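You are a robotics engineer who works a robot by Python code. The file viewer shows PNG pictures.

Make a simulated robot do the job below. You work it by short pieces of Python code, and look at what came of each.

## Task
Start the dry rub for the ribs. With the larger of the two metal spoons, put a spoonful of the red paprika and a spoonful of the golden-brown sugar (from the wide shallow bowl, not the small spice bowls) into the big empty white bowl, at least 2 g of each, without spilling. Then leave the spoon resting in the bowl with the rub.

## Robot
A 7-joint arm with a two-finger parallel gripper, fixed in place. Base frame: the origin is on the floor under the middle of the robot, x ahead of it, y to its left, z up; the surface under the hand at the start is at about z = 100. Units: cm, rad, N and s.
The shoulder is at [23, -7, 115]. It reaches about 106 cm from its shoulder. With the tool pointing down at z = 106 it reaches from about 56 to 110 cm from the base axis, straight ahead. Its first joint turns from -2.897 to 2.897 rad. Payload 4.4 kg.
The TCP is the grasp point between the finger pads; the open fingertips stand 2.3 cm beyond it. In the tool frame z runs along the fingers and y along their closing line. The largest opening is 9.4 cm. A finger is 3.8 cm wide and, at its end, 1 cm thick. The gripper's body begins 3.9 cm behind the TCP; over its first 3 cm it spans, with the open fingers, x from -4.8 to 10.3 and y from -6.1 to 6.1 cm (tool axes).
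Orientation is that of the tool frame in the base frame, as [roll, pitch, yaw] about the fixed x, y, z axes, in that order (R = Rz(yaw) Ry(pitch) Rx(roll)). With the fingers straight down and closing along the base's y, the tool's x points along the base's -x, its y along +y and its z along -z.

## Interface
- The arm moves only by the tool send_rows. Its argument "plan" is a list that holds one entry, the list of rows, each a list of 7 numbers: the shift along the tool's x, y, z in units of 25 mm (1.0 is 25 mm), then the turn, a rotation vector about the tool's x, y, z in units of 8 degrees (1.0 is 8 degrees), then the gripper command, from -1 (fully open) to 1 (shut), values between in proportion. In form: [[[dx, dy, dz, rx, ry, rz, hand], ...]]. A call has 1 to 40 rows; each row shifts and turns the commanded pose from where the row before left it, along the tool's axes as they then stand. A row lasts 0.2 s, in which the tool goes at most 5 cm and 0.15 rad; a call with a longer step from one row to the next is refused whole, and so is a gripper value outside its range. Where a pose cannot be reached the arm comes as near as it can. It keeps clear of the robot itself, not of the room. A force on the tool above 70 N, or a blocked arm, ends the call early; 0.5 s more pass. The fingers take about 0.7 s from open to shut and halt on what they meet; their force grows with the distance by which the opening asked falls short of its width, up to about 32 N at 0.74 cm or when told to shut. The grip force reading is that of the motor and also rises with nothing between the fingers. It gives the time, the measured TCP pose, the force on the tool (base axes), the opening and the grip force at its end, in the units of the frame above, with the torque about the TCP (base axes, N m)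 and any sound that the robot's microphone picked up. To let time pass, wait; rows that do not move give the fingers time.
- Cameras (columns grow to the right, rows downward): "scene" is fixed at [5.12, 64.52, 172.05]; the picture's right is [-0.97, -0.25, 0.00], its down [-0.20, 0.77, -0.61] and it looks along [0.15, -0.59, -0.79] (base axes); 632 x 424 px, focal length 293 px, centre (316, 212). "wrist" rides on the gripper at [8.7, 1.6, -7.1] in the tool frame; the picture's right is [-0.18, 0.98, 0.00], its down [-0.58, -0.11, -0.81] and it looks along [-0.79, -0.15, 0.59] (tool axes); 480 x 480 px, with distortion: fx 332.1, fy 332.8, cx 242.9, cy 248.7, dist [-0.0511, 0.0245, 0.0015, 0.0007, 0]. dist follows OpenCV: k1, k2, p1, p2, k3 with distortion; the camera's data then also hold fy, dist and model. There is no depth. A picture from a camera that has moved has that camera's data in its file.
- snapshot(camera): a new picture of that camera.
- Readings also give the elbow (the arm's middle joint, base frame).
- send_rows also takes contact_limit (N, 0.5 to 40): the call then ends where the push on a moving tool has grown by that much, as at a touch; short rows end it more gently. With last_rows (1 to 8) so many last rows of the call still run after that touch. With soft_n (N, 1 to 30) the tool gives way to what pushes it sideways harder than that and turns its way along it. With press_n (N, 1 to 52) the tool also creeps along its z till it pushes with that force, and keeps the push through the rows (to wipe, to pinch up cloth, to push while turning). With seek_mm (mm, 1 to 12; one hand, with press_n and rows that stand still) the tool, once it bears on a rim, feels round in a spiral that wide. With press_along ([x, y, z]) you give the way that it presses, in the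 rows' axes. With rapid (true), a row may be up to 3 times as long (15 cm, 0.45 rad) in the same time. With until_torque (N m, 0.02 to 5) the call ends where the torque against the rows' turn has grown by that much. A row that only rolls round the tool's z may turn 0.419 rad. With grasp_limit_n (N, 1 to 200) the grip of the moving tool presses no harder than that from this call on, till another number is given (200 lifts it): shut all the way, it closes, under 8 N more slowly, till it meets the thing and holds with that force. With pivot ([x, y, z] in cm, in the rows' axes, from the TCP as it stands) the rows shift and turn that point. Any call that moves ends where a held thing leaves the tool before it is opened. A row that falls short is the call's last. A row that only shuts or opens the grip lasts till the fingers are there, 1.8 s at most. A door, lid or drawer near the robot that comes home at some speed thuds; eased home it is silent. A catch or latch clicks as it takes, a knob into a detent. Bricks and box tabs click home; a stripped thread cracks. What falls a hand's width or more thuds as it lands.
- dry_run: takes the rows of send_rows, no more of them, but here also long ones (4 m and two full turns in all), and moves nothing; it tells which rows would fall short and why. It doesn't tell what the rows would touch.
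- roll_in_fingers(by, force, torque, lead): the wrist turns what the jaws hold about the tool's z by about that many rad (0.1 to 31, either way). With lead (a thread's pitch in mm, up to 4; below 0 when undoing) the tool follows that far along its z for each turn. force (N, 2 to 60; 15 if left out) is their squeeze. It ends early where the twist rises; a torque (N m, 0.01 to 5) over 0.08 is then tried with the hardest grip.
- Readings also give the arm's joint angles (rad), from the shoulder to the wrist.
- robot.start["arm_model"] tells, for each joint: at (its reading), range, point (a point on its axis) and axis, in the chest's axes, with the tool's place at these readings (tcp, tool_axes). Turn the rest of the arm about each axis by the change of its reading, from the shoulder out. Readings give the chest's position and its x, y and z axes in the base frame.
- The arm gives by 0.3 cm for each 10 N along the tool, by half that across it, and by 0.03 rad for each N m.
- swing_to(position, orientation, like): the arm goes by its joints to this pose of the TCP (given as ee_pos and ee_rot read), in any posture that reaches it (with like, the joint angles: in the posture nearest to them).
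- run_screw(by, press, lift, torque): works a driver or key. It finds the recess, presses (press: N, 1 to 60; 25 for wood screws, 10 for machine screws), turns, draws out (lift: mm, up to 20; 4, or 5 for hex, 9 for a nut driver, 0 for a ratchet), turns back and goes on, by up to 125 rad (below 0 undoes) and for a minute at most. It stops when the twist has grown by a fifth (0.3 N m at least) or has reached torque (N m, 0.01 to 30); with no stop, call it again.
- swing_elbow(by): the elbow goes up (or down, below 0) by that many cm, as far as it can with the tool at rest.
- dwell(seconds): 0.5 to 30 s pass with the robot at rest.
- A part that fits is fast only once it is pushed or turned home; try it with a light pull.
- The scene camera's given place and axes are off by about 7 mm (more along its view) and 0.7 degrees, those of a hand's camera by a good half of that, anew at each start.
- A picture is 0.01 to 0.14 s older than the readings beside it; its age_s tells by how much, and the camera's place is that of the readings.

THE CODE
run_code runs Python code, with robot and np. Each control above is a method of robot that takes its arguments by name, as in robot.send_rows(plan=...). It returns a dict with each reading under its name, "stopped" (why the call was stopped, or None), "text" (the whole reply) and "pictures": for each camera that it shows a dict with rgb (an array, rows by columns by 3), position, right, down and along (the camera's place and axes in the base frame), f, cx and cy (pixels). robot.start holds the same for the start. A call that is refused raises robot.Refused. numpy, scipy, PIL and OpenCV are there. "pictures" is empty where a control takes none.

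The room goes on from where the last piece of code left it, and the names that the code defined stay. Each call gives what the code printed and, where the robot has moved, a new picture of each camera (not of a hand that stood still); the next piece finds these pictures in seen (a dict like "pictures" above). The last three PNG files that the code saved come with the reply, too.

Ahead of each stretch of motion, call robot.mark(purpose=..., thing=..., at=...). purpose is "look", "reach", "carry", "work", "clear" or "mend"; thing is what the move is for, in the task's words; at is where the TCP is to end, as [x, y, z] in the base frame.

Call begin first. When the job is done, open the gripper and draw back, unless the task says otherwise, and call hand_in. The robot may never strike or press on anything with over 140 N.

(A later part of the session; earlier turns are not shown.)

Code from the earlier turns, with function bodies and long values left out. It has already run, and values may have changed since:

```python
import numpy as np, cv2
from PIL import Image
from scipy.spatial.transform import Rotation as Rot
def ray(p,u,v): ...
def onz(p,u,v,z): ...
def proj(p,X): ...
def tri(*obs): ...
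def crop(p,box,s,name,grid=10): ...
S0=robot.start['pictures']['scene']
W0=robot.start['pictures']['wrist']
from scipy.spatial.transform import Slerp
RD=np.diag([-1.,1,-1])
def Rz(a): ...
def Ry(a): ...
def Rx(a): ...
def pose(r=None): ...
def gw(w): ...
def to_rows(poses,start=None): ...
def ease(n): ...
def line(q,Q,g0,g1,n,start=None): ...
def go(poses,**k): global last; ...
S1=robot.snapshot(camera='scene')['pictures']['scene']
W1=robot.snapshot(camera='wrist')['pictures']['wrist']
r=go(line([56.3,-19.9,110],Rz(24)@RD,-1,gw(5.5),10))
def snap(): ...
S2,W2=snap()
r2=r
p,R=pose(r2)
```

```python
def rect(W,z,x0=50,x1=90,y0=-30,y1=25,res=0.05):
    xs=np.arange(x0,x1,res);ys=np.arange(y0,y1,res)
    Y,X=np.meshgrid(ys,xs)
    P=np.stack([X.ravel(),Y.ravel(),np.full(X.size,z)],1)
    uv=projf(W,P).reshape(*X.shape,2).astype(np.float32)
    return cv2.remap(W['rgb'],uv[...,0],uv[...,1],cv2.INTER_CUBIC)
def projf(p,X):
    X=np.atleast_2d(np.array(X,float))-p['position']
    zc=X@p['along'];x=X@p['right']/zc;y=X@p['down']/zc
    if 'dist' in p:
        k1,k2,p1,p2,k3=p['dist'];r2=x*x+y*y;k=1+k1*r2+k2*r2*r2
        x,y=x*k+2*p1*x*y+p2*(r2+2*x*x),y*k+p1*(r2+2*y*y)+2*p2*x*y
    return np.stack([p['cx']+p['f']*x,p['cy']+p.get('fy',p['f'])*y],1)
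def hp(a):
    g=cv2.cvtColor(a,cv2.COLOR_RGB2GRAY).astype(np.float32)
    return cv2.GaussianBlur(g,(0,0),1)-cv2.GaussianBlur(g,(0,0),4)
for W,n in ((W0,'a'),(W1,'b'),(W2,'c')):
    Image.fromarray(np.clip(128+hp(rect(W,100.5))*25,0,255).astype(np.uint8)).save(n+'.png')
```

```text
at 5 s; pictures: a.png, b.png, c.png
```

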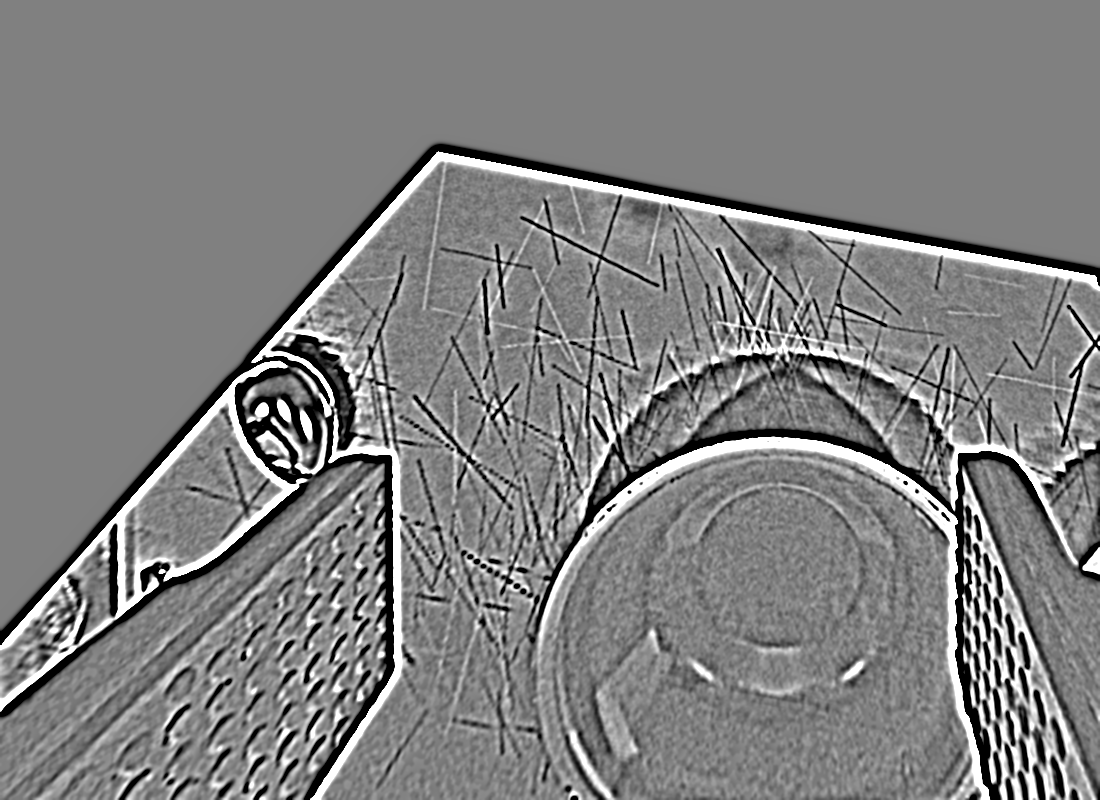

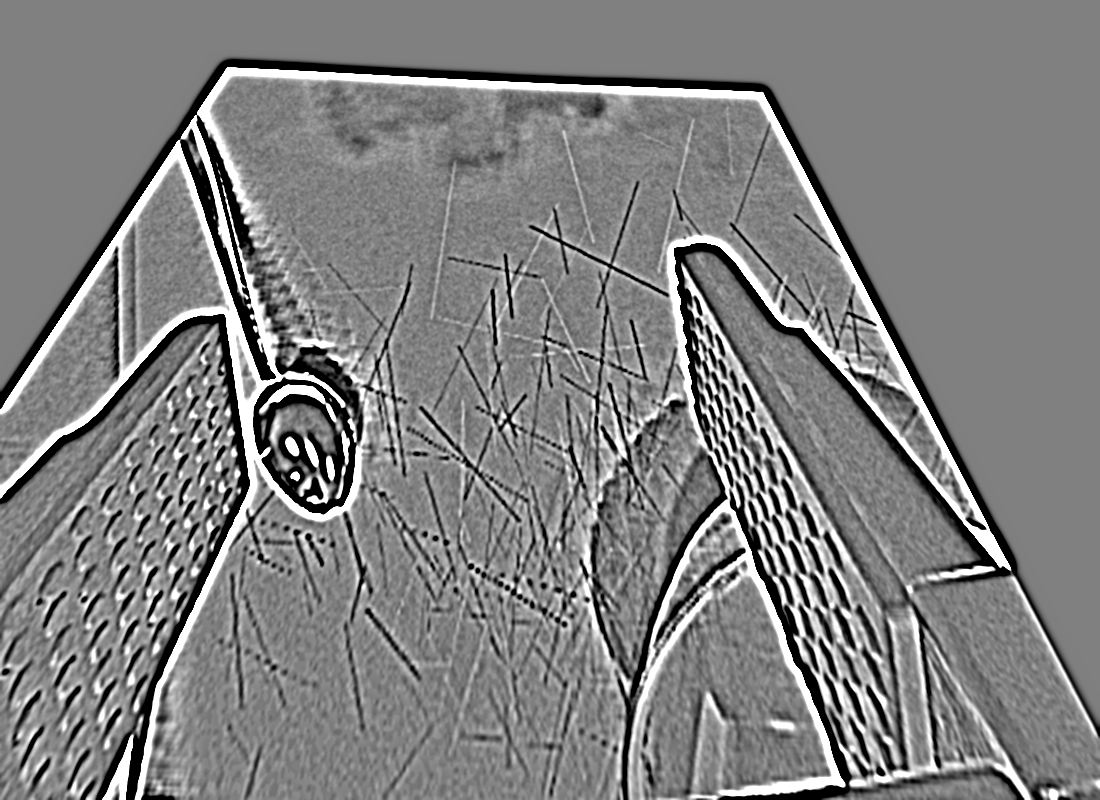

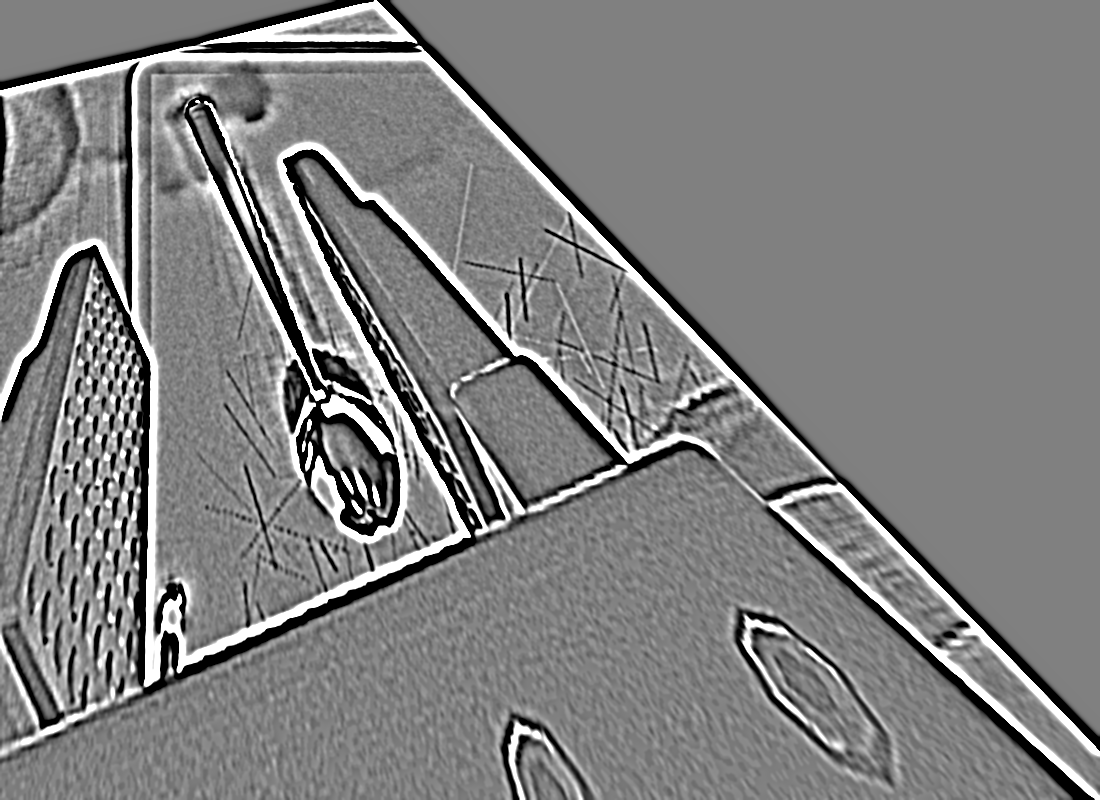

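```python
from scipy.optimize import least_squares
def rp(c,r_,z=100.5): return np.array([50+r_*0.05,-30+c*0.05,z])
H=[np.clip(hp(rect(W,100.5)),-4,4) for W in (W0,W1,W2)]
def match(A,B,c,r_,g,h=22,s=14):
    T=A[r_-h:r_+h+1,c-h:c+h+1];c2,r2_=c+g[0],r_+g[1]
    m=cv2.matchTemplate(B[r2_-h-s:r2_+h+s+1,c2-h-s:c2+h+s+1],T,cv2.TM_CCOEFF_NORMED)
    _,v,_,(i,j)=cv2.minMaxLoc(m)
    if not(0<i<2*s and 0<j<2*s): return None
    di=0.5*(m[j,i-1]-m[j,i+1])/(m[j,i-1]-2*m[j,i]+m[j,i+1]);dj=0.5*(m[j-1,i]-m[j+1,i])/(m[j-1,i]-2*m[j,i]+m[j+1,i])
    return c2-s+i+di,r2_-s+j+dj,v
Ws=[W0,W1,W2]
tracks=[]
for (c,r_,js) in [(550,232,(1,2)),(500,265,(1,2)),(600,255,(1,)),(550,335,(1,2)),(615,350,(1,2)),(495,405,(1,)),(465,455,(1,)),(395,285,(1,)),(500,575,(1,)),(590,400,(1,)),(500,725,(1,)),(240,500,(2,)),(735,235,(1,)),(440,200,(1,2))]:
    t=[(0,projf(W0,rp(c,r_))[0])]
    for j in js:
        m=match(H[0],H[j],c,r_,(9,10) if j==1 else (24,16))
        print(c,r_,j,m)
        if m and m[2]>0.5 and (c,r_) not in((735,235),(440,200)): t.append((j,projf(Ws[j],rp(m[0],m[1]))[0]))
    if len(t)>1: tracks.append(t)
crop(S0,(140,105,200,165),16,'a.png',5)
crop(W2,(100,120,350,250),5,'b.png',10)
```

```text
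550 232 1 (np.float32(559.1296), np.float32(240.93964), 0.9527155160903931)
550 232 2 (np.float32(573.8694), np.float32(244.90146), 0.7246053218841553)
500 265 1 (np.float32(508.34033), np.float32(274.3345), 0.898642897605896)
500 265 2 (np.float32(523.09753), np.float32(278.2337), 0.9187644124031067)
600 255 1 (np.float32(609.48596), np.float32(263.91376), 0.9163450598716736)
550 335 1 (np.float32(558.50793), np.float32(345.18973), 0.8174782991409302)
550 335 2 (np.float32(572.0745), np.float32(348.37695), 0.7796164751052856)
615 350 1 (np.float32(624.26917), np.float32(359.82312), 0.8801796436309814)
615 350 2 (np.float32(636.91034), np.float32(363.18164), 0.8526249527931213)
495 405 1 (np.float32(502.65198), np.float32(415.934), 0.8811615705490112)
465 455 1 (np.float32(471.98547), np.float32(466.3089), 0.8348391652107239)
395 285 1 (np.float32(401.99017), np.float32(295.50656), 0.8706810474395752)
500 575 1 (np.float32(506.82935), np.float32(587.7846), 0.5342458486557007)
590 400 1 (np.float32(598.81177), np.float32(410.92953), 0.9184837341308594)
500 725 1 (np.float32(506.3009), np.float32(738.149), 0.7018670439720154)
240 500 2 (np.float32(258.18918), np.float32(518.7462), 0.6320562362670898)
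735 235 1 (np.float32(745.8387), np.float32(243.22984), 0.43241775035858154)
440 200 1 None
440 200 2 (np.float32(464.89413), np.float32(206.23523), 0.5252330303192139)
at 5 s; pictures: a.png, b.png
```

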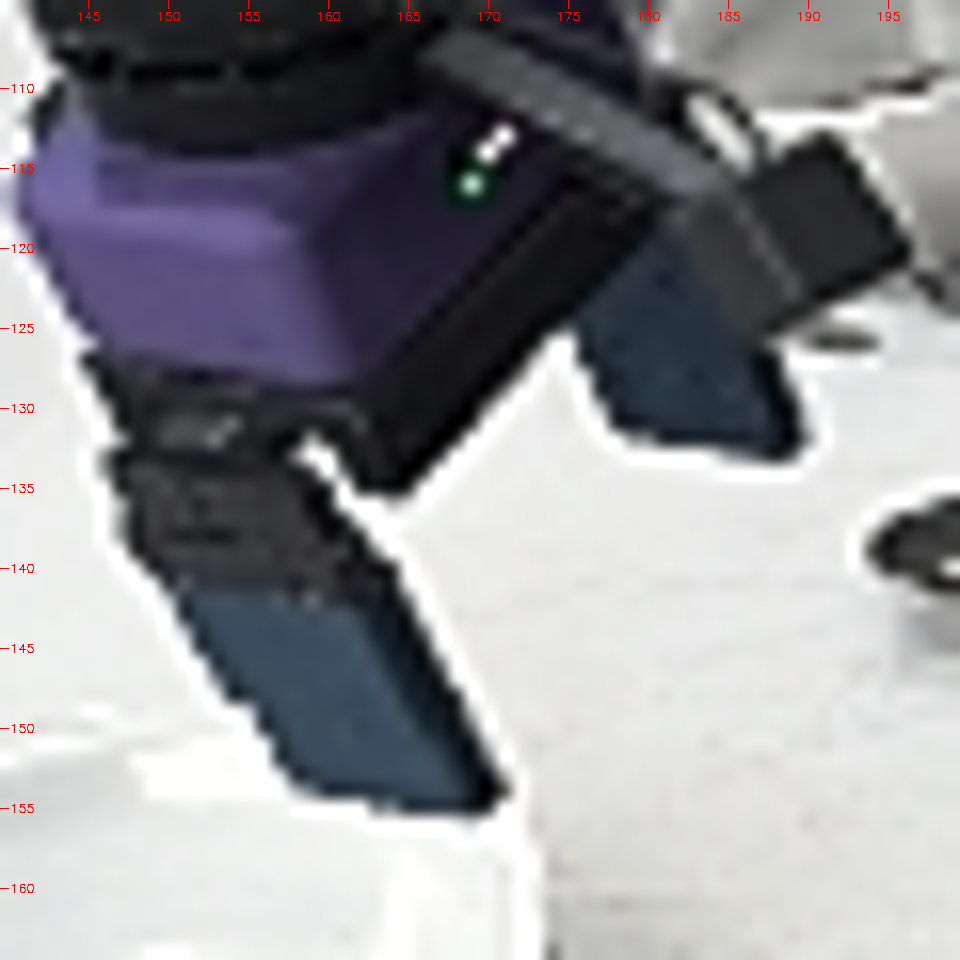

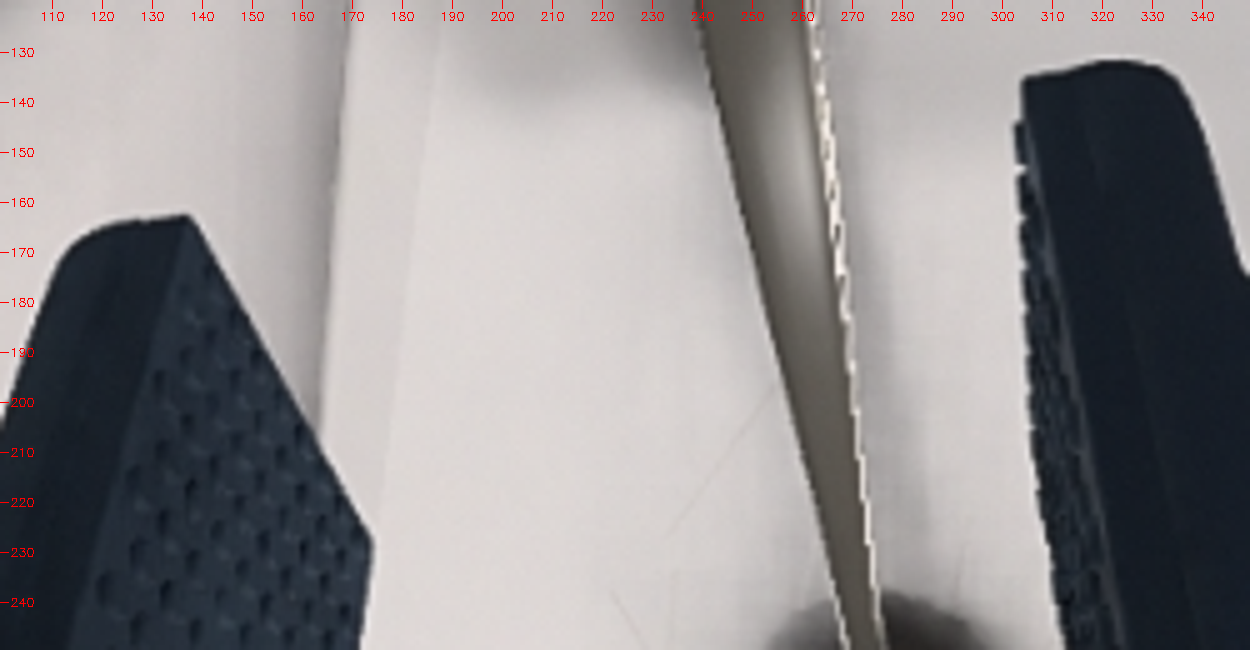

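```python
def corr(p,e):
    q=dict(p);C=np.stack([p['right'],p['down'],p['along']],1)
    q['position']=p['position']+C@e[:3];C2=C@Rot.from_rotvec(np.radians(e[3:6])).as_matrix()
    q['right'],q['down'],q['along']=C2.T;return q
r0=robot.start;r1=dict(ee_pos=[56.48,-5.11,115.19],ee_rot=[-3.138,0,-3.004])
def T(r,v):p,R=pose(r);return p+R@np.array(v)
sobs=[(r0,[-1.9,5.6,2.25],(158,154)),(r0,[1.9,5.6,2.25],(169.7,155.3)),(r0,[-1.9,-4.8,2.3],(178,132)),(r0,[1.9,-4.8,2.3],(188.7,133.5)),
(r1,[-1.9,5.6,2.25],(205.7,144.3)),(r1,[1.9,5.6,2.25],(217.3,144.3)),(r1,[1.9,-4.8,2.3],(227.3,124.7)),(r2,[-1.9,3.7,2.25],(234,127.8)),(r2,[1.9,3.7,2.25],(244.5,127))]
fobs=[(1,-1,9.39,(88,171.3)),(-1,-1,9.39,(133.3,233)),(1,1,9.39,(364.7,126)),(1,-1,5.55,(137.3,162.4)),(-1,-1,5.55,(174.2,228)),(1,1,5.55,(304,134.8))]
pts=[[('s',(193.6,139)),(1,(175,238.5)),(2,(278,294))],[('s',(194.3,126)),(2,(177,297)),(0,(26.5,218.5))],[('s',(246.8,136)),(2,(242,64))]]
def res(x):
    ew,es,zb,gap,hw,ft=x[:6],x[6:12],x[12],x[13],x[14],x[15]
    C=[corr(W,ew) for W in Ws];S=corr(S0,es);o=[ew[:3]/0.3,ew[3:]/0.3,es[:3]/[0.7,0.7,1.2],es[3:]/0.6,[(gap-.1)/.1,(hw-1.9)/.04,(ft-2.3)/.04]]
    for t in tracks:
        P=np.mean([onz(C[j],*uv,zb) for j,uv in t],0)
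        for j,uv in t:o.append((projf(C[j],P)[0]-uv)/0.5)
    for sx,sy,w,uv in fobs:o.append((projf(C[2],T(r2,[sx*hw,sy*(w/2+gap),ft]))[0]-uv)/0.8)
    for r_,v,uv in sobs:o.append((projf(S,T(r_,v))[0]-uv)/0.5)
    for k,t in enumerate(pts):
        P=x[16+3*k:19+3*k]
        for j,uv in t:o.append((projf(S if j=='s' else C[j],P)[0]-uv)/(0.5 if j=='s' else 1.5))
    o.append([(x[24]-zb-0.3)/0.2])
    return np.concatenate(o)
sol=least_squares(res,np.r_[np.zeros(12),101,.1,1.9,2.3,73,-12.6,102.4,78,-21,101.5,55,-20,101.3])
print(sol.x,sol.cost);ew,es,zb=sol.x[:6],sol.x[6:12],sol.x[12]
print(np.sqrt(np.diag(np.linalg.inv(sol.jac.T@sol.jac))))
print(sol.fun[-50:])
```

```text
[  0.26  -0.09   0.18  -0.39   0.31   0.06   0.41   0.24  -0.47   1.26
  -0.14   0.06 101.23   0.11   1.87   2.3   72.96 -12.11 102.48  77.85
 -20.94 101.36  54.55 -19.99 101.48] 29.150960561237515
[0.02 0.05 0.11 0.14 0.09 0.06 0.48 0.4  0.47 0.2  0.24 0.31 0.08 0.03
 0.02 0.04 0.21 0.1  0.17 0.21 0.14 0.18 0.11 0.07 0.17]
[ 0.13  0.84 -0.02  0.03 -1.55  0.03  0.49  0.25  0.67  0.1  -0.76 -0.34
  0.34  0.07  0.87 -0.45 -0.45  0.34  1.35 -0.54 -0.19  0.78  0.59  0.25
 -1.29  0.15  0.41 -0.06  0.89  0.05 -0.03  0.02 -0.55 -0.61 -0.58 -0.2
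 -0.35  0.25 -0.29 -0.02 -0.19  0.18 -0.35 -0.05  0.32  0.11 -0.25  0.06
  0.04 -0.24]
at 5 s; pictures: none, as the robot has not moved
```

```python
C0,C1,C2=[corr(W,ew) for W in Ws];SC=corr(S0,es)
neck,_=tri((C2,273,254),(C1,127,196.5));print(neck,_)
end=sol.x[22:25];tip=sol.x[16:19]
d=(neck-end)[:2];print(np.degrees(np.arctan2(d[1],d[0])));d=(tip-end)[:2];hd=np.degrees(np.arctan2(d[1],d[0]));print(hd,np.linalg.norm(d))
ax=np.r_[d/np.linalg.norm(d),0];nn=np.array([-ax[1],ax[0],0])
def onplane(p,u,v,P,n):
    o,dd=ray(p,u,v);return o+dd*((P-o)@n)/(dd@n)
# handle centre in W1 by columns
g1=cv2.cvtColor(W1['rgb'],cv2.COLOR_RGB2GRAY).astype(float)
for u,v in [(0,57),(20,77),(40,98.5),(60,121),(80,144),(100,167),(115,184),(125,194)]:
    P=onplane(C1,u,v,end,nn);print(u,v,round((P-end)@ax,2),round(P[2]-zb,2),projf(C2,P)[0])
for v,ul,ur,z in [(78,229,258,101.6),(110,234.5,261.5,101.8),(140,241.5,265,102),(170,249.5,268.3,102.3),(200,257,270.7,102.5),(230,264.5,274.3,102.8)]:
    a,b=onz(C2,ul,v,z)-end,onz(C2,ur,v,z)-end;print(v,a@ax,b@ax,a@nn,b@nn)
for z in(102.3,102.6):
  print([( round((onz(C2,u,v,z)-end)@ax,2),round((onz(C2,u,v,z)-end)@nn,2)) for u,v in [(250.6,273),(303,272),(257,285),(297,285)]])
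  print([( round((onz(C1,u,v,z)-end)@ax,2),round((onz(C1,u,v,z)-end)@nn,2)) for u,v in [(123.3,207),(130,220),(140,229),(160,239),(150,198),(165,205),(175,215),(181,230)]])
crop(S0,(230,90,275,130),26,'a.png',5)
crop(S1,(65,140,185,240),11,'b.png',5)
```

```text
[ 66.7  -14.71 102.85] [0.06, 0.06]
23.4926438863829
23.161641441309424 20.02591671534855
0 57 1.66 0.32 [247.69  98.94]
20 77 2.98 0.34 [251.55 122.79]
40 98.5 4.49 0.47 [255.5  148.11]
60 121 6.19 0.69 [259.45 174.07]
80 144 8.08 0.97 [263.33 199.89]
100 167 10.17 1.28 [267.07 224.87]
115 184 11.87 1.52 [269.76 242.74]
125 194 13.05 1.57 [271.36 252.78]
78 0.4661416940871927 0.6875922447409483 -0.6887583535933086 0.628711649179442
110 1.9804756093117495 2.200549545241924 -0.708545021434064 0.6020703889702348
140 3.623492299363537 3.828309410427662 -0.6354285527358333 0.5851585220607995
170 5.458248270706983 5.633853188549251 -0.4871184948946375 0.5583187305035323
200 7.711746033728121 7.851530266888186 -0.3603270498255833 0.4682716628937107
230 10.318839099843428 10.428911151195377 -0.20217633157657927 0.44512318379120464
[(np.float64(16.37), np.float64(-2.01)), (np.float64(16.96), np.float64(2.29)), (np.float64(18.46), np.float64(-1.75)), (np.float64(19.07), np.float64(1.73))]
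[(np.float64(14.55), np.float64(-1.66)), (np.float64(16.17), np.float64(-2.3)), (np.float64(17.61), np.float64(-2.33)), (np.float64(19.71), np.float64(-1.56)), (np.float64(14.7), np.float64(1.16)), (np.float64(15.96), np.float64(1.8)), (np.float64(17.42), np.float64(1.83)), (np.float64(19.45), np.float64(1.1))]
[(np.float64(15.89), np.float64(-1.95)), (np.float64(16.47), np.float64(2.27)), (np.float64(17.93), np.float64(-1.69)), (np.float64(18.53), np.float64(1.72))]
[(np.float64(14.33), np.float64(-1.38)), (np.float64(15.93), np.float64(-2.01)), (np.float64(17.35), np.float64(-2.04)), (np.float64(19.42), np.float64(-1.28)), (np.float64(14.47), np.float64(1.4)), (np.float64(15.72), np.float64(2.02)), (np.float64(17.16), np.float64(2.05)), (np.float64(19.15), np.float64(1.34))]
at 5 s; pictures: a.png, b.png
```

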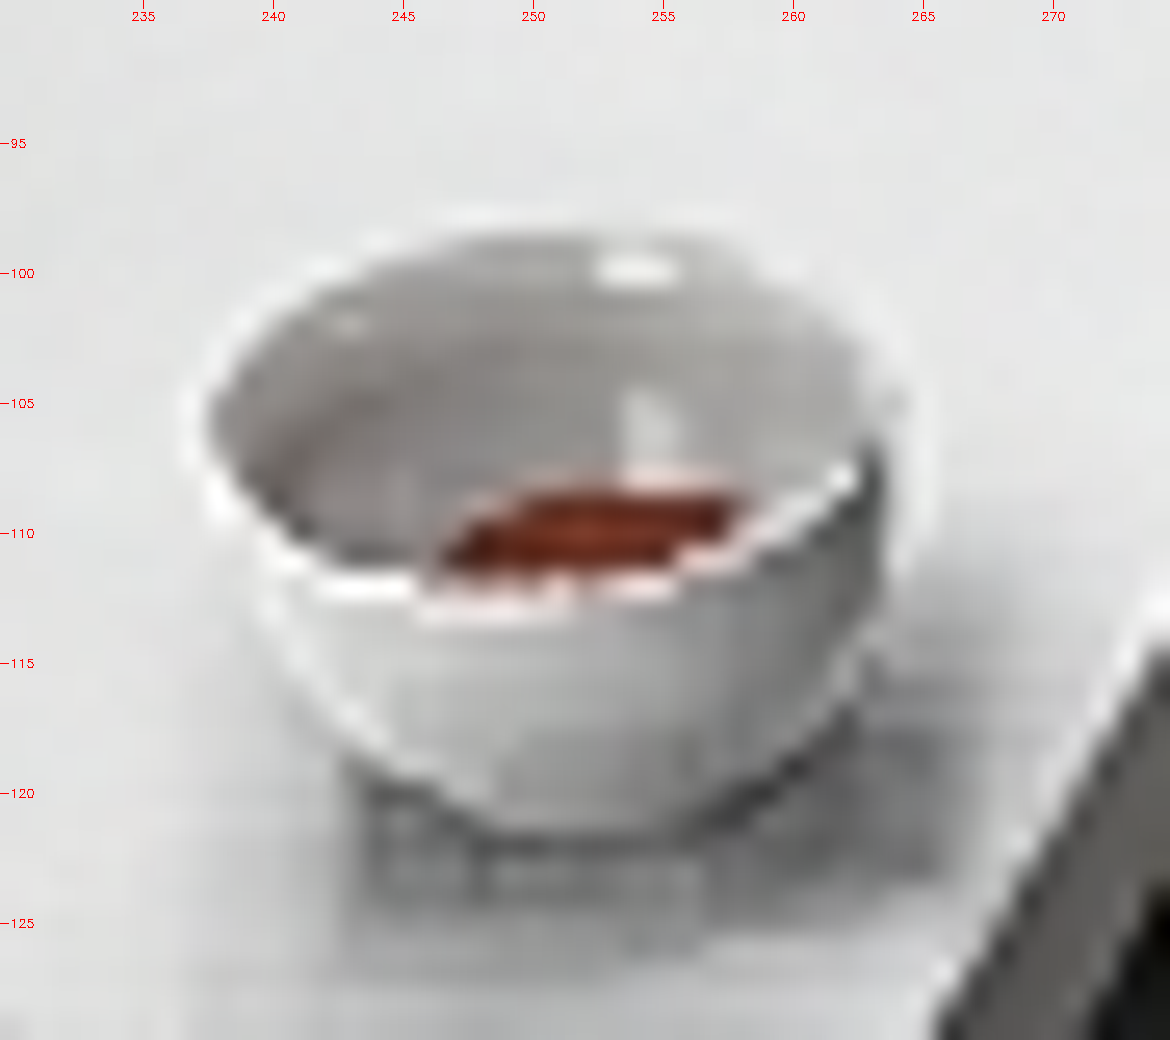

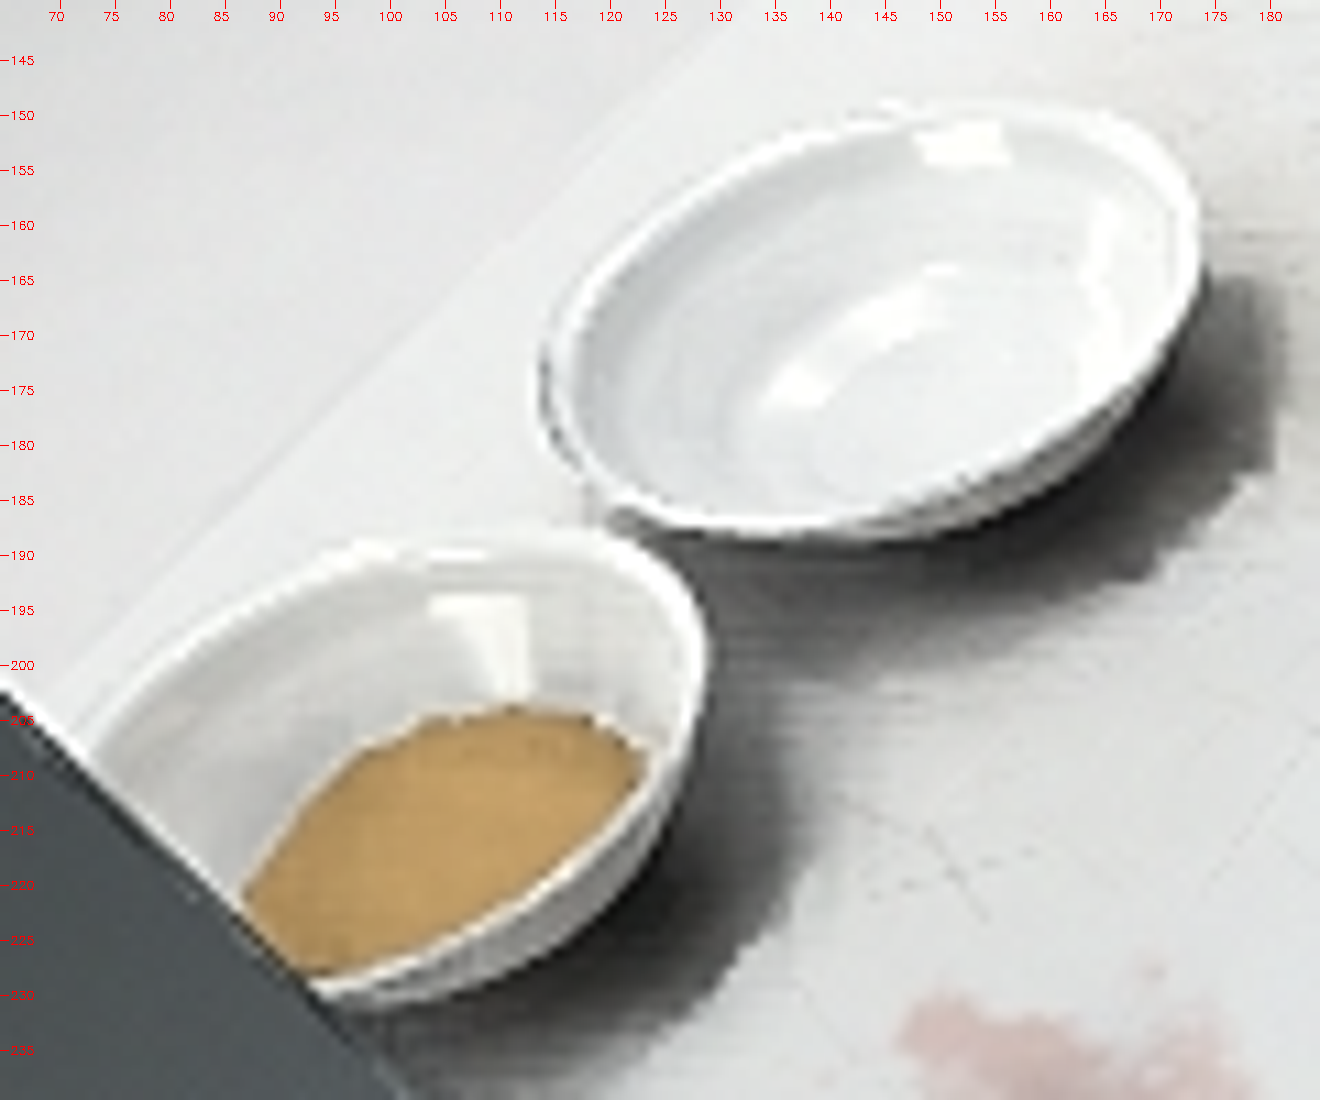

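```python
def fitcirc(obs,x0):
    def f(x):
        o=[]
        for cam,uvs,w in obs:
            t=np.linspace(0,2*np.pi,1441);P=np.stack([x[0]+x[3]*np.cos(t),x[1]+x[3]*np.sin(t),np.full_like(t,x[2])],1);q=projf(cam,P)
            for uv in uvs:
                i=np.argmin(np.linalg.norm(q[:-1]-uv,axis=1));tt=q[i+1]-q[i];tt/=np.linalg.norm(tt);e=np.array(uv)-q[i]
                o.append((tt[0]*e[1]-tt[1]*e[0])/w)
        return np.array(o)
    s=least_squares(f,x0,diff_step=1e-5);print(s.x,'sd',np.sqrt(np.diag(np.linalg.pinv(s.jac.T@s.jac))),'rms',np.sqrt(np.mean(s.fun**2)));return s.x
papS=[(236.8,106),(239,101.8),(242,99.7),(248,97.9),(256,98),(260,100.3),(263.3,104.5),(262,108),(257,111),(249,112.7),(243,112),(238,108.7)]
pap=fitcirc([(SC,papS,0.5),(C2,[(0,125),(10,142),(17,161),(20,180),(16,196),(8,205),(0,210)],1)],[57,-33,106,5])
big=fitcirc([(SC,[(113,175),(117,165),(128,155),(145,149),(163,149.3),(171,154),(174,162),(170,171.5),(160,180),(145,186.5),(130,188),(118,184)],0.7),(C0,[(180,207),(187,182),(210,156),(245,137),(288,131),(330,137),(358,154),(358,238),(320,259),(275,269),(235,264),(200,247)],1)],[78,10,106,9])
sug=fitcirc([(SC,[(73,207),(82,198),(95,190.5),(108,188.5),(120,189.5),(126,195),(127.3,203),(124,212),(115,221),(104,227),(95,229.5)],0.5),(C0,[(434,170),(450,161),(465,154),(479,149)],1)],[80,28,106,8])
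for z in(102,103,104,105):
    print(z,'pap',[round(np.linalg.norm((onz(c,u,v,z)-pap[:3])[:2]),2) for c,u,v in[(SC,246.3,111),(SC,249,108.7),(SC,253,108.2),(SC,258,108.6),(C2,0,148),(C2,5,145)]])
    print(z,'sug',[round(np.linalg.norm((onz(c,u,v,z)-sug[:3])[:2]),2) for c,u,v in[(SC,86.5,220.5),(SC,92,213),(SC,100,206.5),(SC,111,203.5),(SC,119,204.7),(SC,123,208),(C0,460,210),(C0,479,207.5)]])
```

```text
[ 58.18 -34.17 105.76   5.43] sd [0.14 0.16 0.15 0.08] rms 0.5767370974221872
[ 77.69   9.34 106.11   9.48] sd [0.15 0.05 0.14 0.06] rms 0.5327082690354131
[ 79.4   28.43 106.57   7.94] sd [0.21 0.1  0.15 0.07] rms 0.878298846268074
102 pap [np.float64(3.08), np.float64(3.81), np.float64(3.79), np.float64(4.09), np.float64(4.12), np.float64(4.1)]
102 sug [np.float64(5.9), np.float64(5.87), np.float64(6.21), np.float64(5.89), np.float64(5.4), np.float64(5.01), np.float64(5.91), np.float64(6.68)]
103 pap [np.float64(2.15), np.float64(2.21), np.float64(2.21), np.float64(3.14), np.float64(3.89), np.float64(3.99)]
103 sug [np.float64(5.14), np.float64(4.7), np.float64(4.95), np.float64(4.9), np.float64(4.92), np.float64(5.05), np.float64(4.53), np.float64(5.18)]
104 pap [np.float64(2.27), np.float64(0.88), np.float64(0.95), np.float64(2.88), np.float64(4.0), np.float64(4.19)]
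104 sug [np.float64(4.58), np.float64(3.6), np.float64(3.69), np.float64(4.05), np.float64(4.72), np.float64(5.36), np.float64(3.22), np.float64(3.68)]
105 pap [np.float64(3.32), np.float64(1.46), np.float64(1.54), np.float64(3.49), np.float64(4.43), np.float64(4.67)]
105 sug [np.float64(4.32), np.float64(2.65), np.float64(2.44), np.float64(3.47), np.float64(4.83), np.float64(5.9), np.float64(2.12), np.float64(2.19)]
at 5 s; pictures: none, as the robot has not moved
```

```python
G=end+2.7*ax-0.04*nn; RG=Rz(23.4)@RD
robot.mark(purpose='reach',thing='the larger metal spoon',at=[G[0],G[1],103.6])
r=go(line([G[0],G[1],104.2],RG,gw(5.5),gw(3.2),7))
S3,W3=snap();r3=r;C3=corr(W3,ew)
a=W3['rgb'].copy()
prof=[(0,.3),(2,.32),(4,.42),(6,.68),(8,.96),(10,1.26),(12,1.52),(13.2,1.6)]
a=cv2.resize(a,None,fx=3,fy=3,interpolation=cv2.INTER_CUBIC)
for s,h in prof:
    P=end+s*ax;P[2]=zb+h;u,v=projf(C3,P)[0];cv2.circle(a,(int(u*3+1),int(v*3+1)),3,(255,0,0),-1)
Image.fromarray(a[200:1000,300:1100]).save('a.png')
```

```text
time_s: 7.2
ee_pos: [57.04, -18.81, 104.3]
ee_rot: [-3.137, 0.001, -2.732]
wrist_force: [0.1, -0.3, 0.0]
moment: [-0.02, 0.0, 0.01]
width: 3.39
gripper_force: 0.0
joint angles: [0.105, 0.276, -0.251, 2.491, 0.18, 0.384, -0.922]
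elbow: [39.32, -9.78, 158.64]
joints allow a turn about the tool's z of: [4.887, -3.491]
chest position: [23.03, -0.09, 114.94]
chest axes: [[1.0, 0.0, -0.0012], [0.0, 1.0, 0.0004], [0.0012, -0.0004, 1.0]]
at 7 s; pictures: scene, wrist, a.png
```

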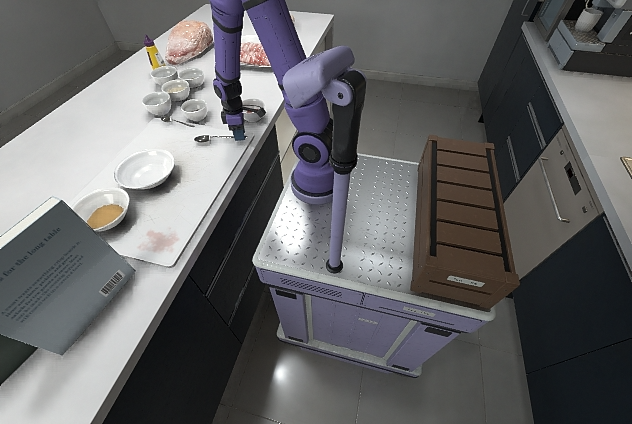

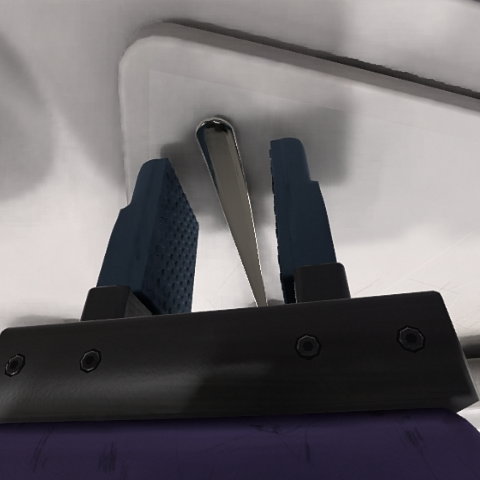

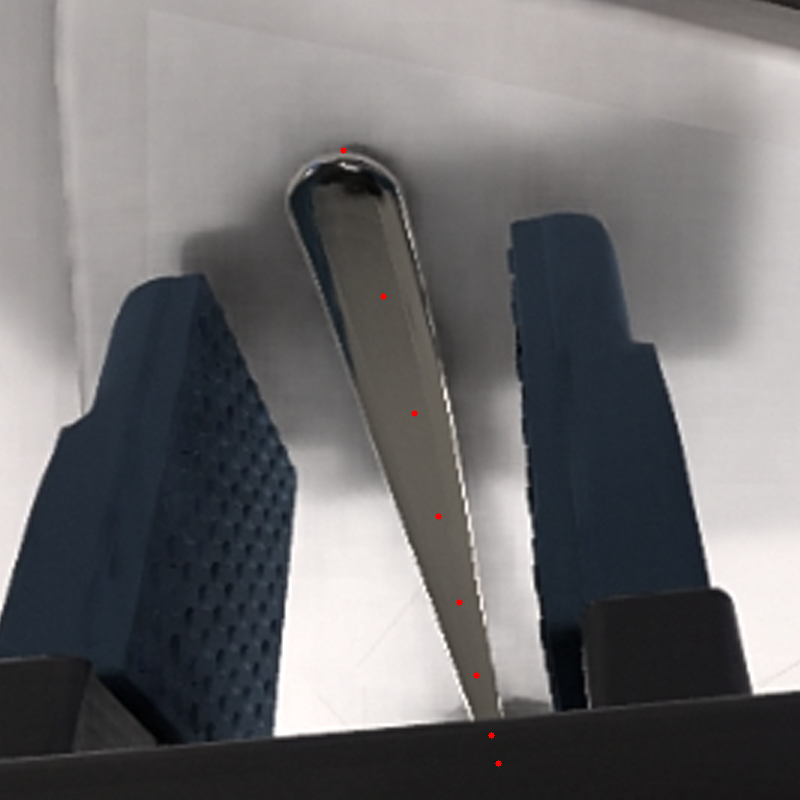

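```python
p,R=pose()
ps=[(np.array([*(p[:2]+(G[:2]-p[:2])*min(1,(i+1)/3)*0.6),p[2]-0.09*(i+1)]),R,gw(3.2)) for i in range(12)]
r=go(ps,contact_limit=2.5)
```

```text
time_s: 9.6
ee_pos: [56.98, -18.99, 103.61]
ee_rot: [-3.137, 0.001, -2.732]
wrist_force: [-0.8, 0.6, 0.8]
moment: [-0.01, -0.03, -0.01]
width: 3.39
gripper_force: 0.1
joint angles: [0.12, 0.295, -0.239, 2.494, 0.192, 0.363, -0.937]
elbow: [40.18, -10.3, 158.26]
joints allow a turn about the tool's z of: [5.061, -3.491]
chest position: [23.04, -0.09, 114.94]
chest axes: [[1.0, 0.0, -0.0012], [0.0, 1.0, 0.0004], [0.0012, -0.0004, 1.0]]
stopped in row 10: the force on the tool changed by as much as was asked; the commanded pose now lies on the row's line, as far along as the tool got
at 10 s; pictures: scene, wrist
```

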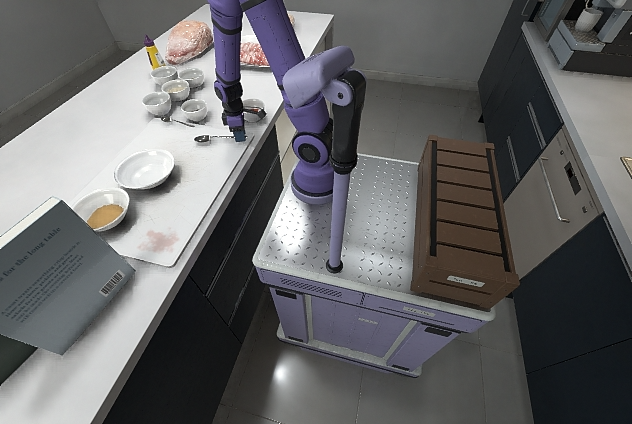

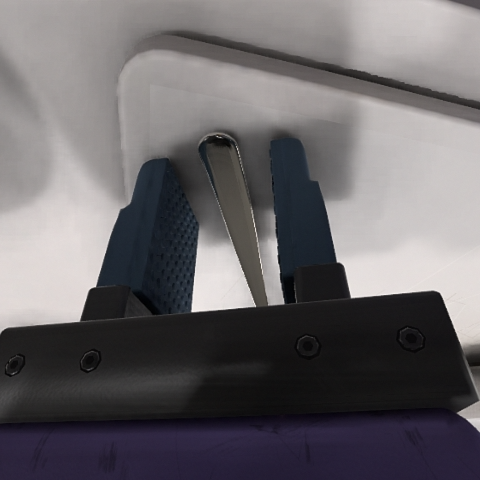

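```python
p,R=pose()
r=go([(p,R,g) for g in (gw(2.4),gw(1.7),gw(1.0),1,1)])
S4,W4=snap();r4=r
crop(W4,(140,100,320,320),5,'a.png',20)
```

```text
time_s: 11.3
ee_pos: [57.03, -18.98, 103.61]
ee_rot: [3.142, -0.003, -2.735]
wrist_force: [-0.5, 0.1, -0.1]
mean force: [-0.05, 0.04, 0.22]
moment: [-0.03, -0.03, 0.0]
width: 1.24
gripper_force: 29.9
joint angles: [0.119, 0.297, -0.239, 2.492, 0.192, 0.367, -0.935]
elbow: [40.13, -10.14, 158.35]
joints allow a turn about the tool's z of: [5.061, -3.491]
chest position: [23.04, -0.09, 114.94]
chest axes: [[1.0, 0.0, -0.0012], [0.0, 1.0, 0.0004], [0.0012, -0.0004, 1.0]]
at 11 s; pictures: scene, wrist, a.png
```

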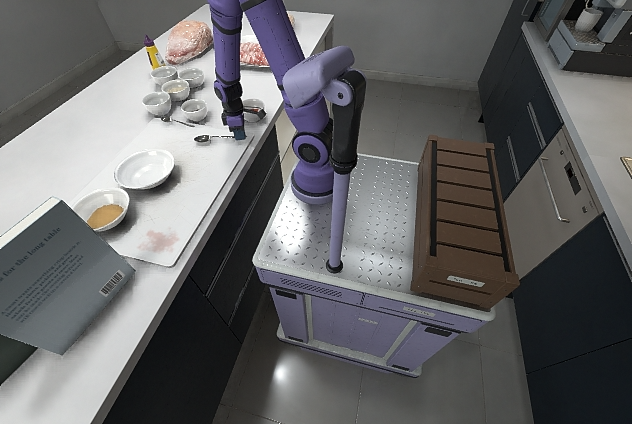

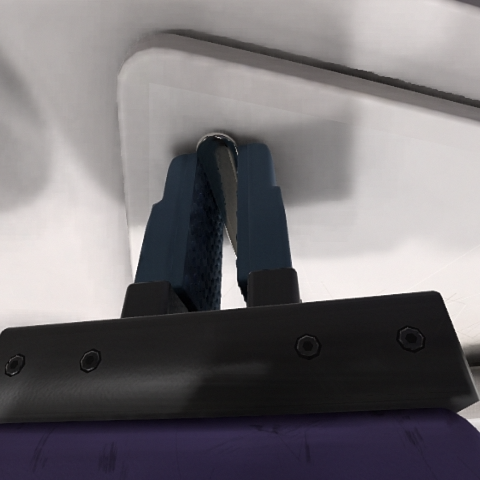

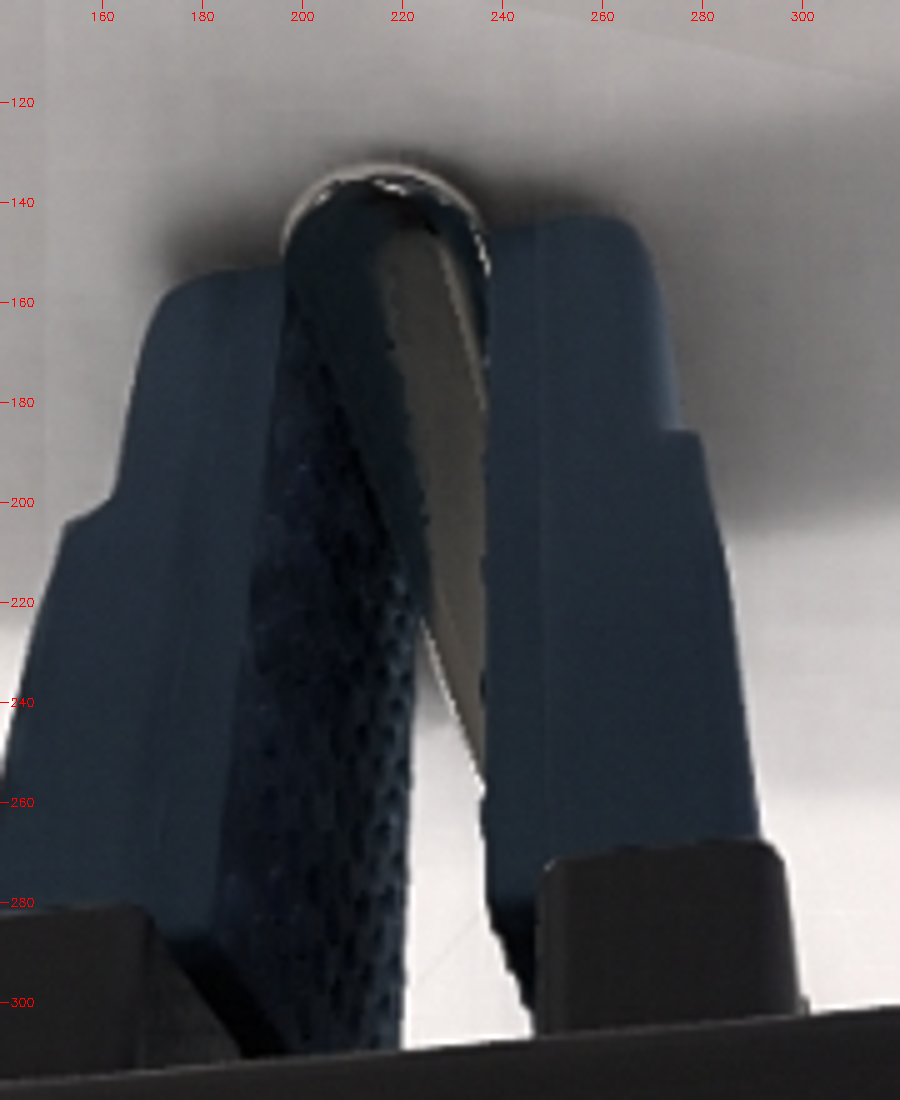

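```python
pg,Rg=pose(r4)
def bez(ctrl,Q,n,g=1,start=None):
    p,R=start or pose();P=np.array([p,*ctrl],float);sl=Slerp([0,1],Rot.from_matrix([R,Q]));out=[]
    for s in ease(n):
        A=P.copy()
        while len(A)>1:A=A[:-1]*(1-s)+A[1:]*s
        out.append((A[0],sl(s).as_matrix(),g))
    return out
robot.mark(purpose='carry',thing='the larger spoon, to the paprika',at=[54.5,-28,113.5])
r=go(bez([[57,-19,111],[54.5,-28,113.5]],RG,11))
S5,W5=snap();r5=r;C5=corr(W5,ew)
crop(W5,(0,0,300,300),4,'a.png',20)
crop(S5,(180,70,290,150),11,'b.png',10)
```

```text
time_s: 13.9
ee_pos: [54.43, -27.92, 113.28]
ee_rot: [3.142, -0.005, -2.734]
wrist_force: [-0.4, 0.4, 0.2]
moment: [0.0, 0.0, -0.04]
width: 1.24
gripper_force: 30.4
joint angles: [0.227, 0.105, -0.38, 2.375, 0.059, 0.672, -1.059]
elbow: [30.85, -10.65, 160.93]
joints allow a turn about the tool's z of: [5.236, -1.92]
chest position: [23.03, -0.1, 114.95]
chest axes: [[1.0, 0.0, -0.0011], [0.0, 1.0, 0.0005], [0.0011, -0.0005, 1.0]]
at 14 s; pictures: scene, wrist, a.png, b.png
```

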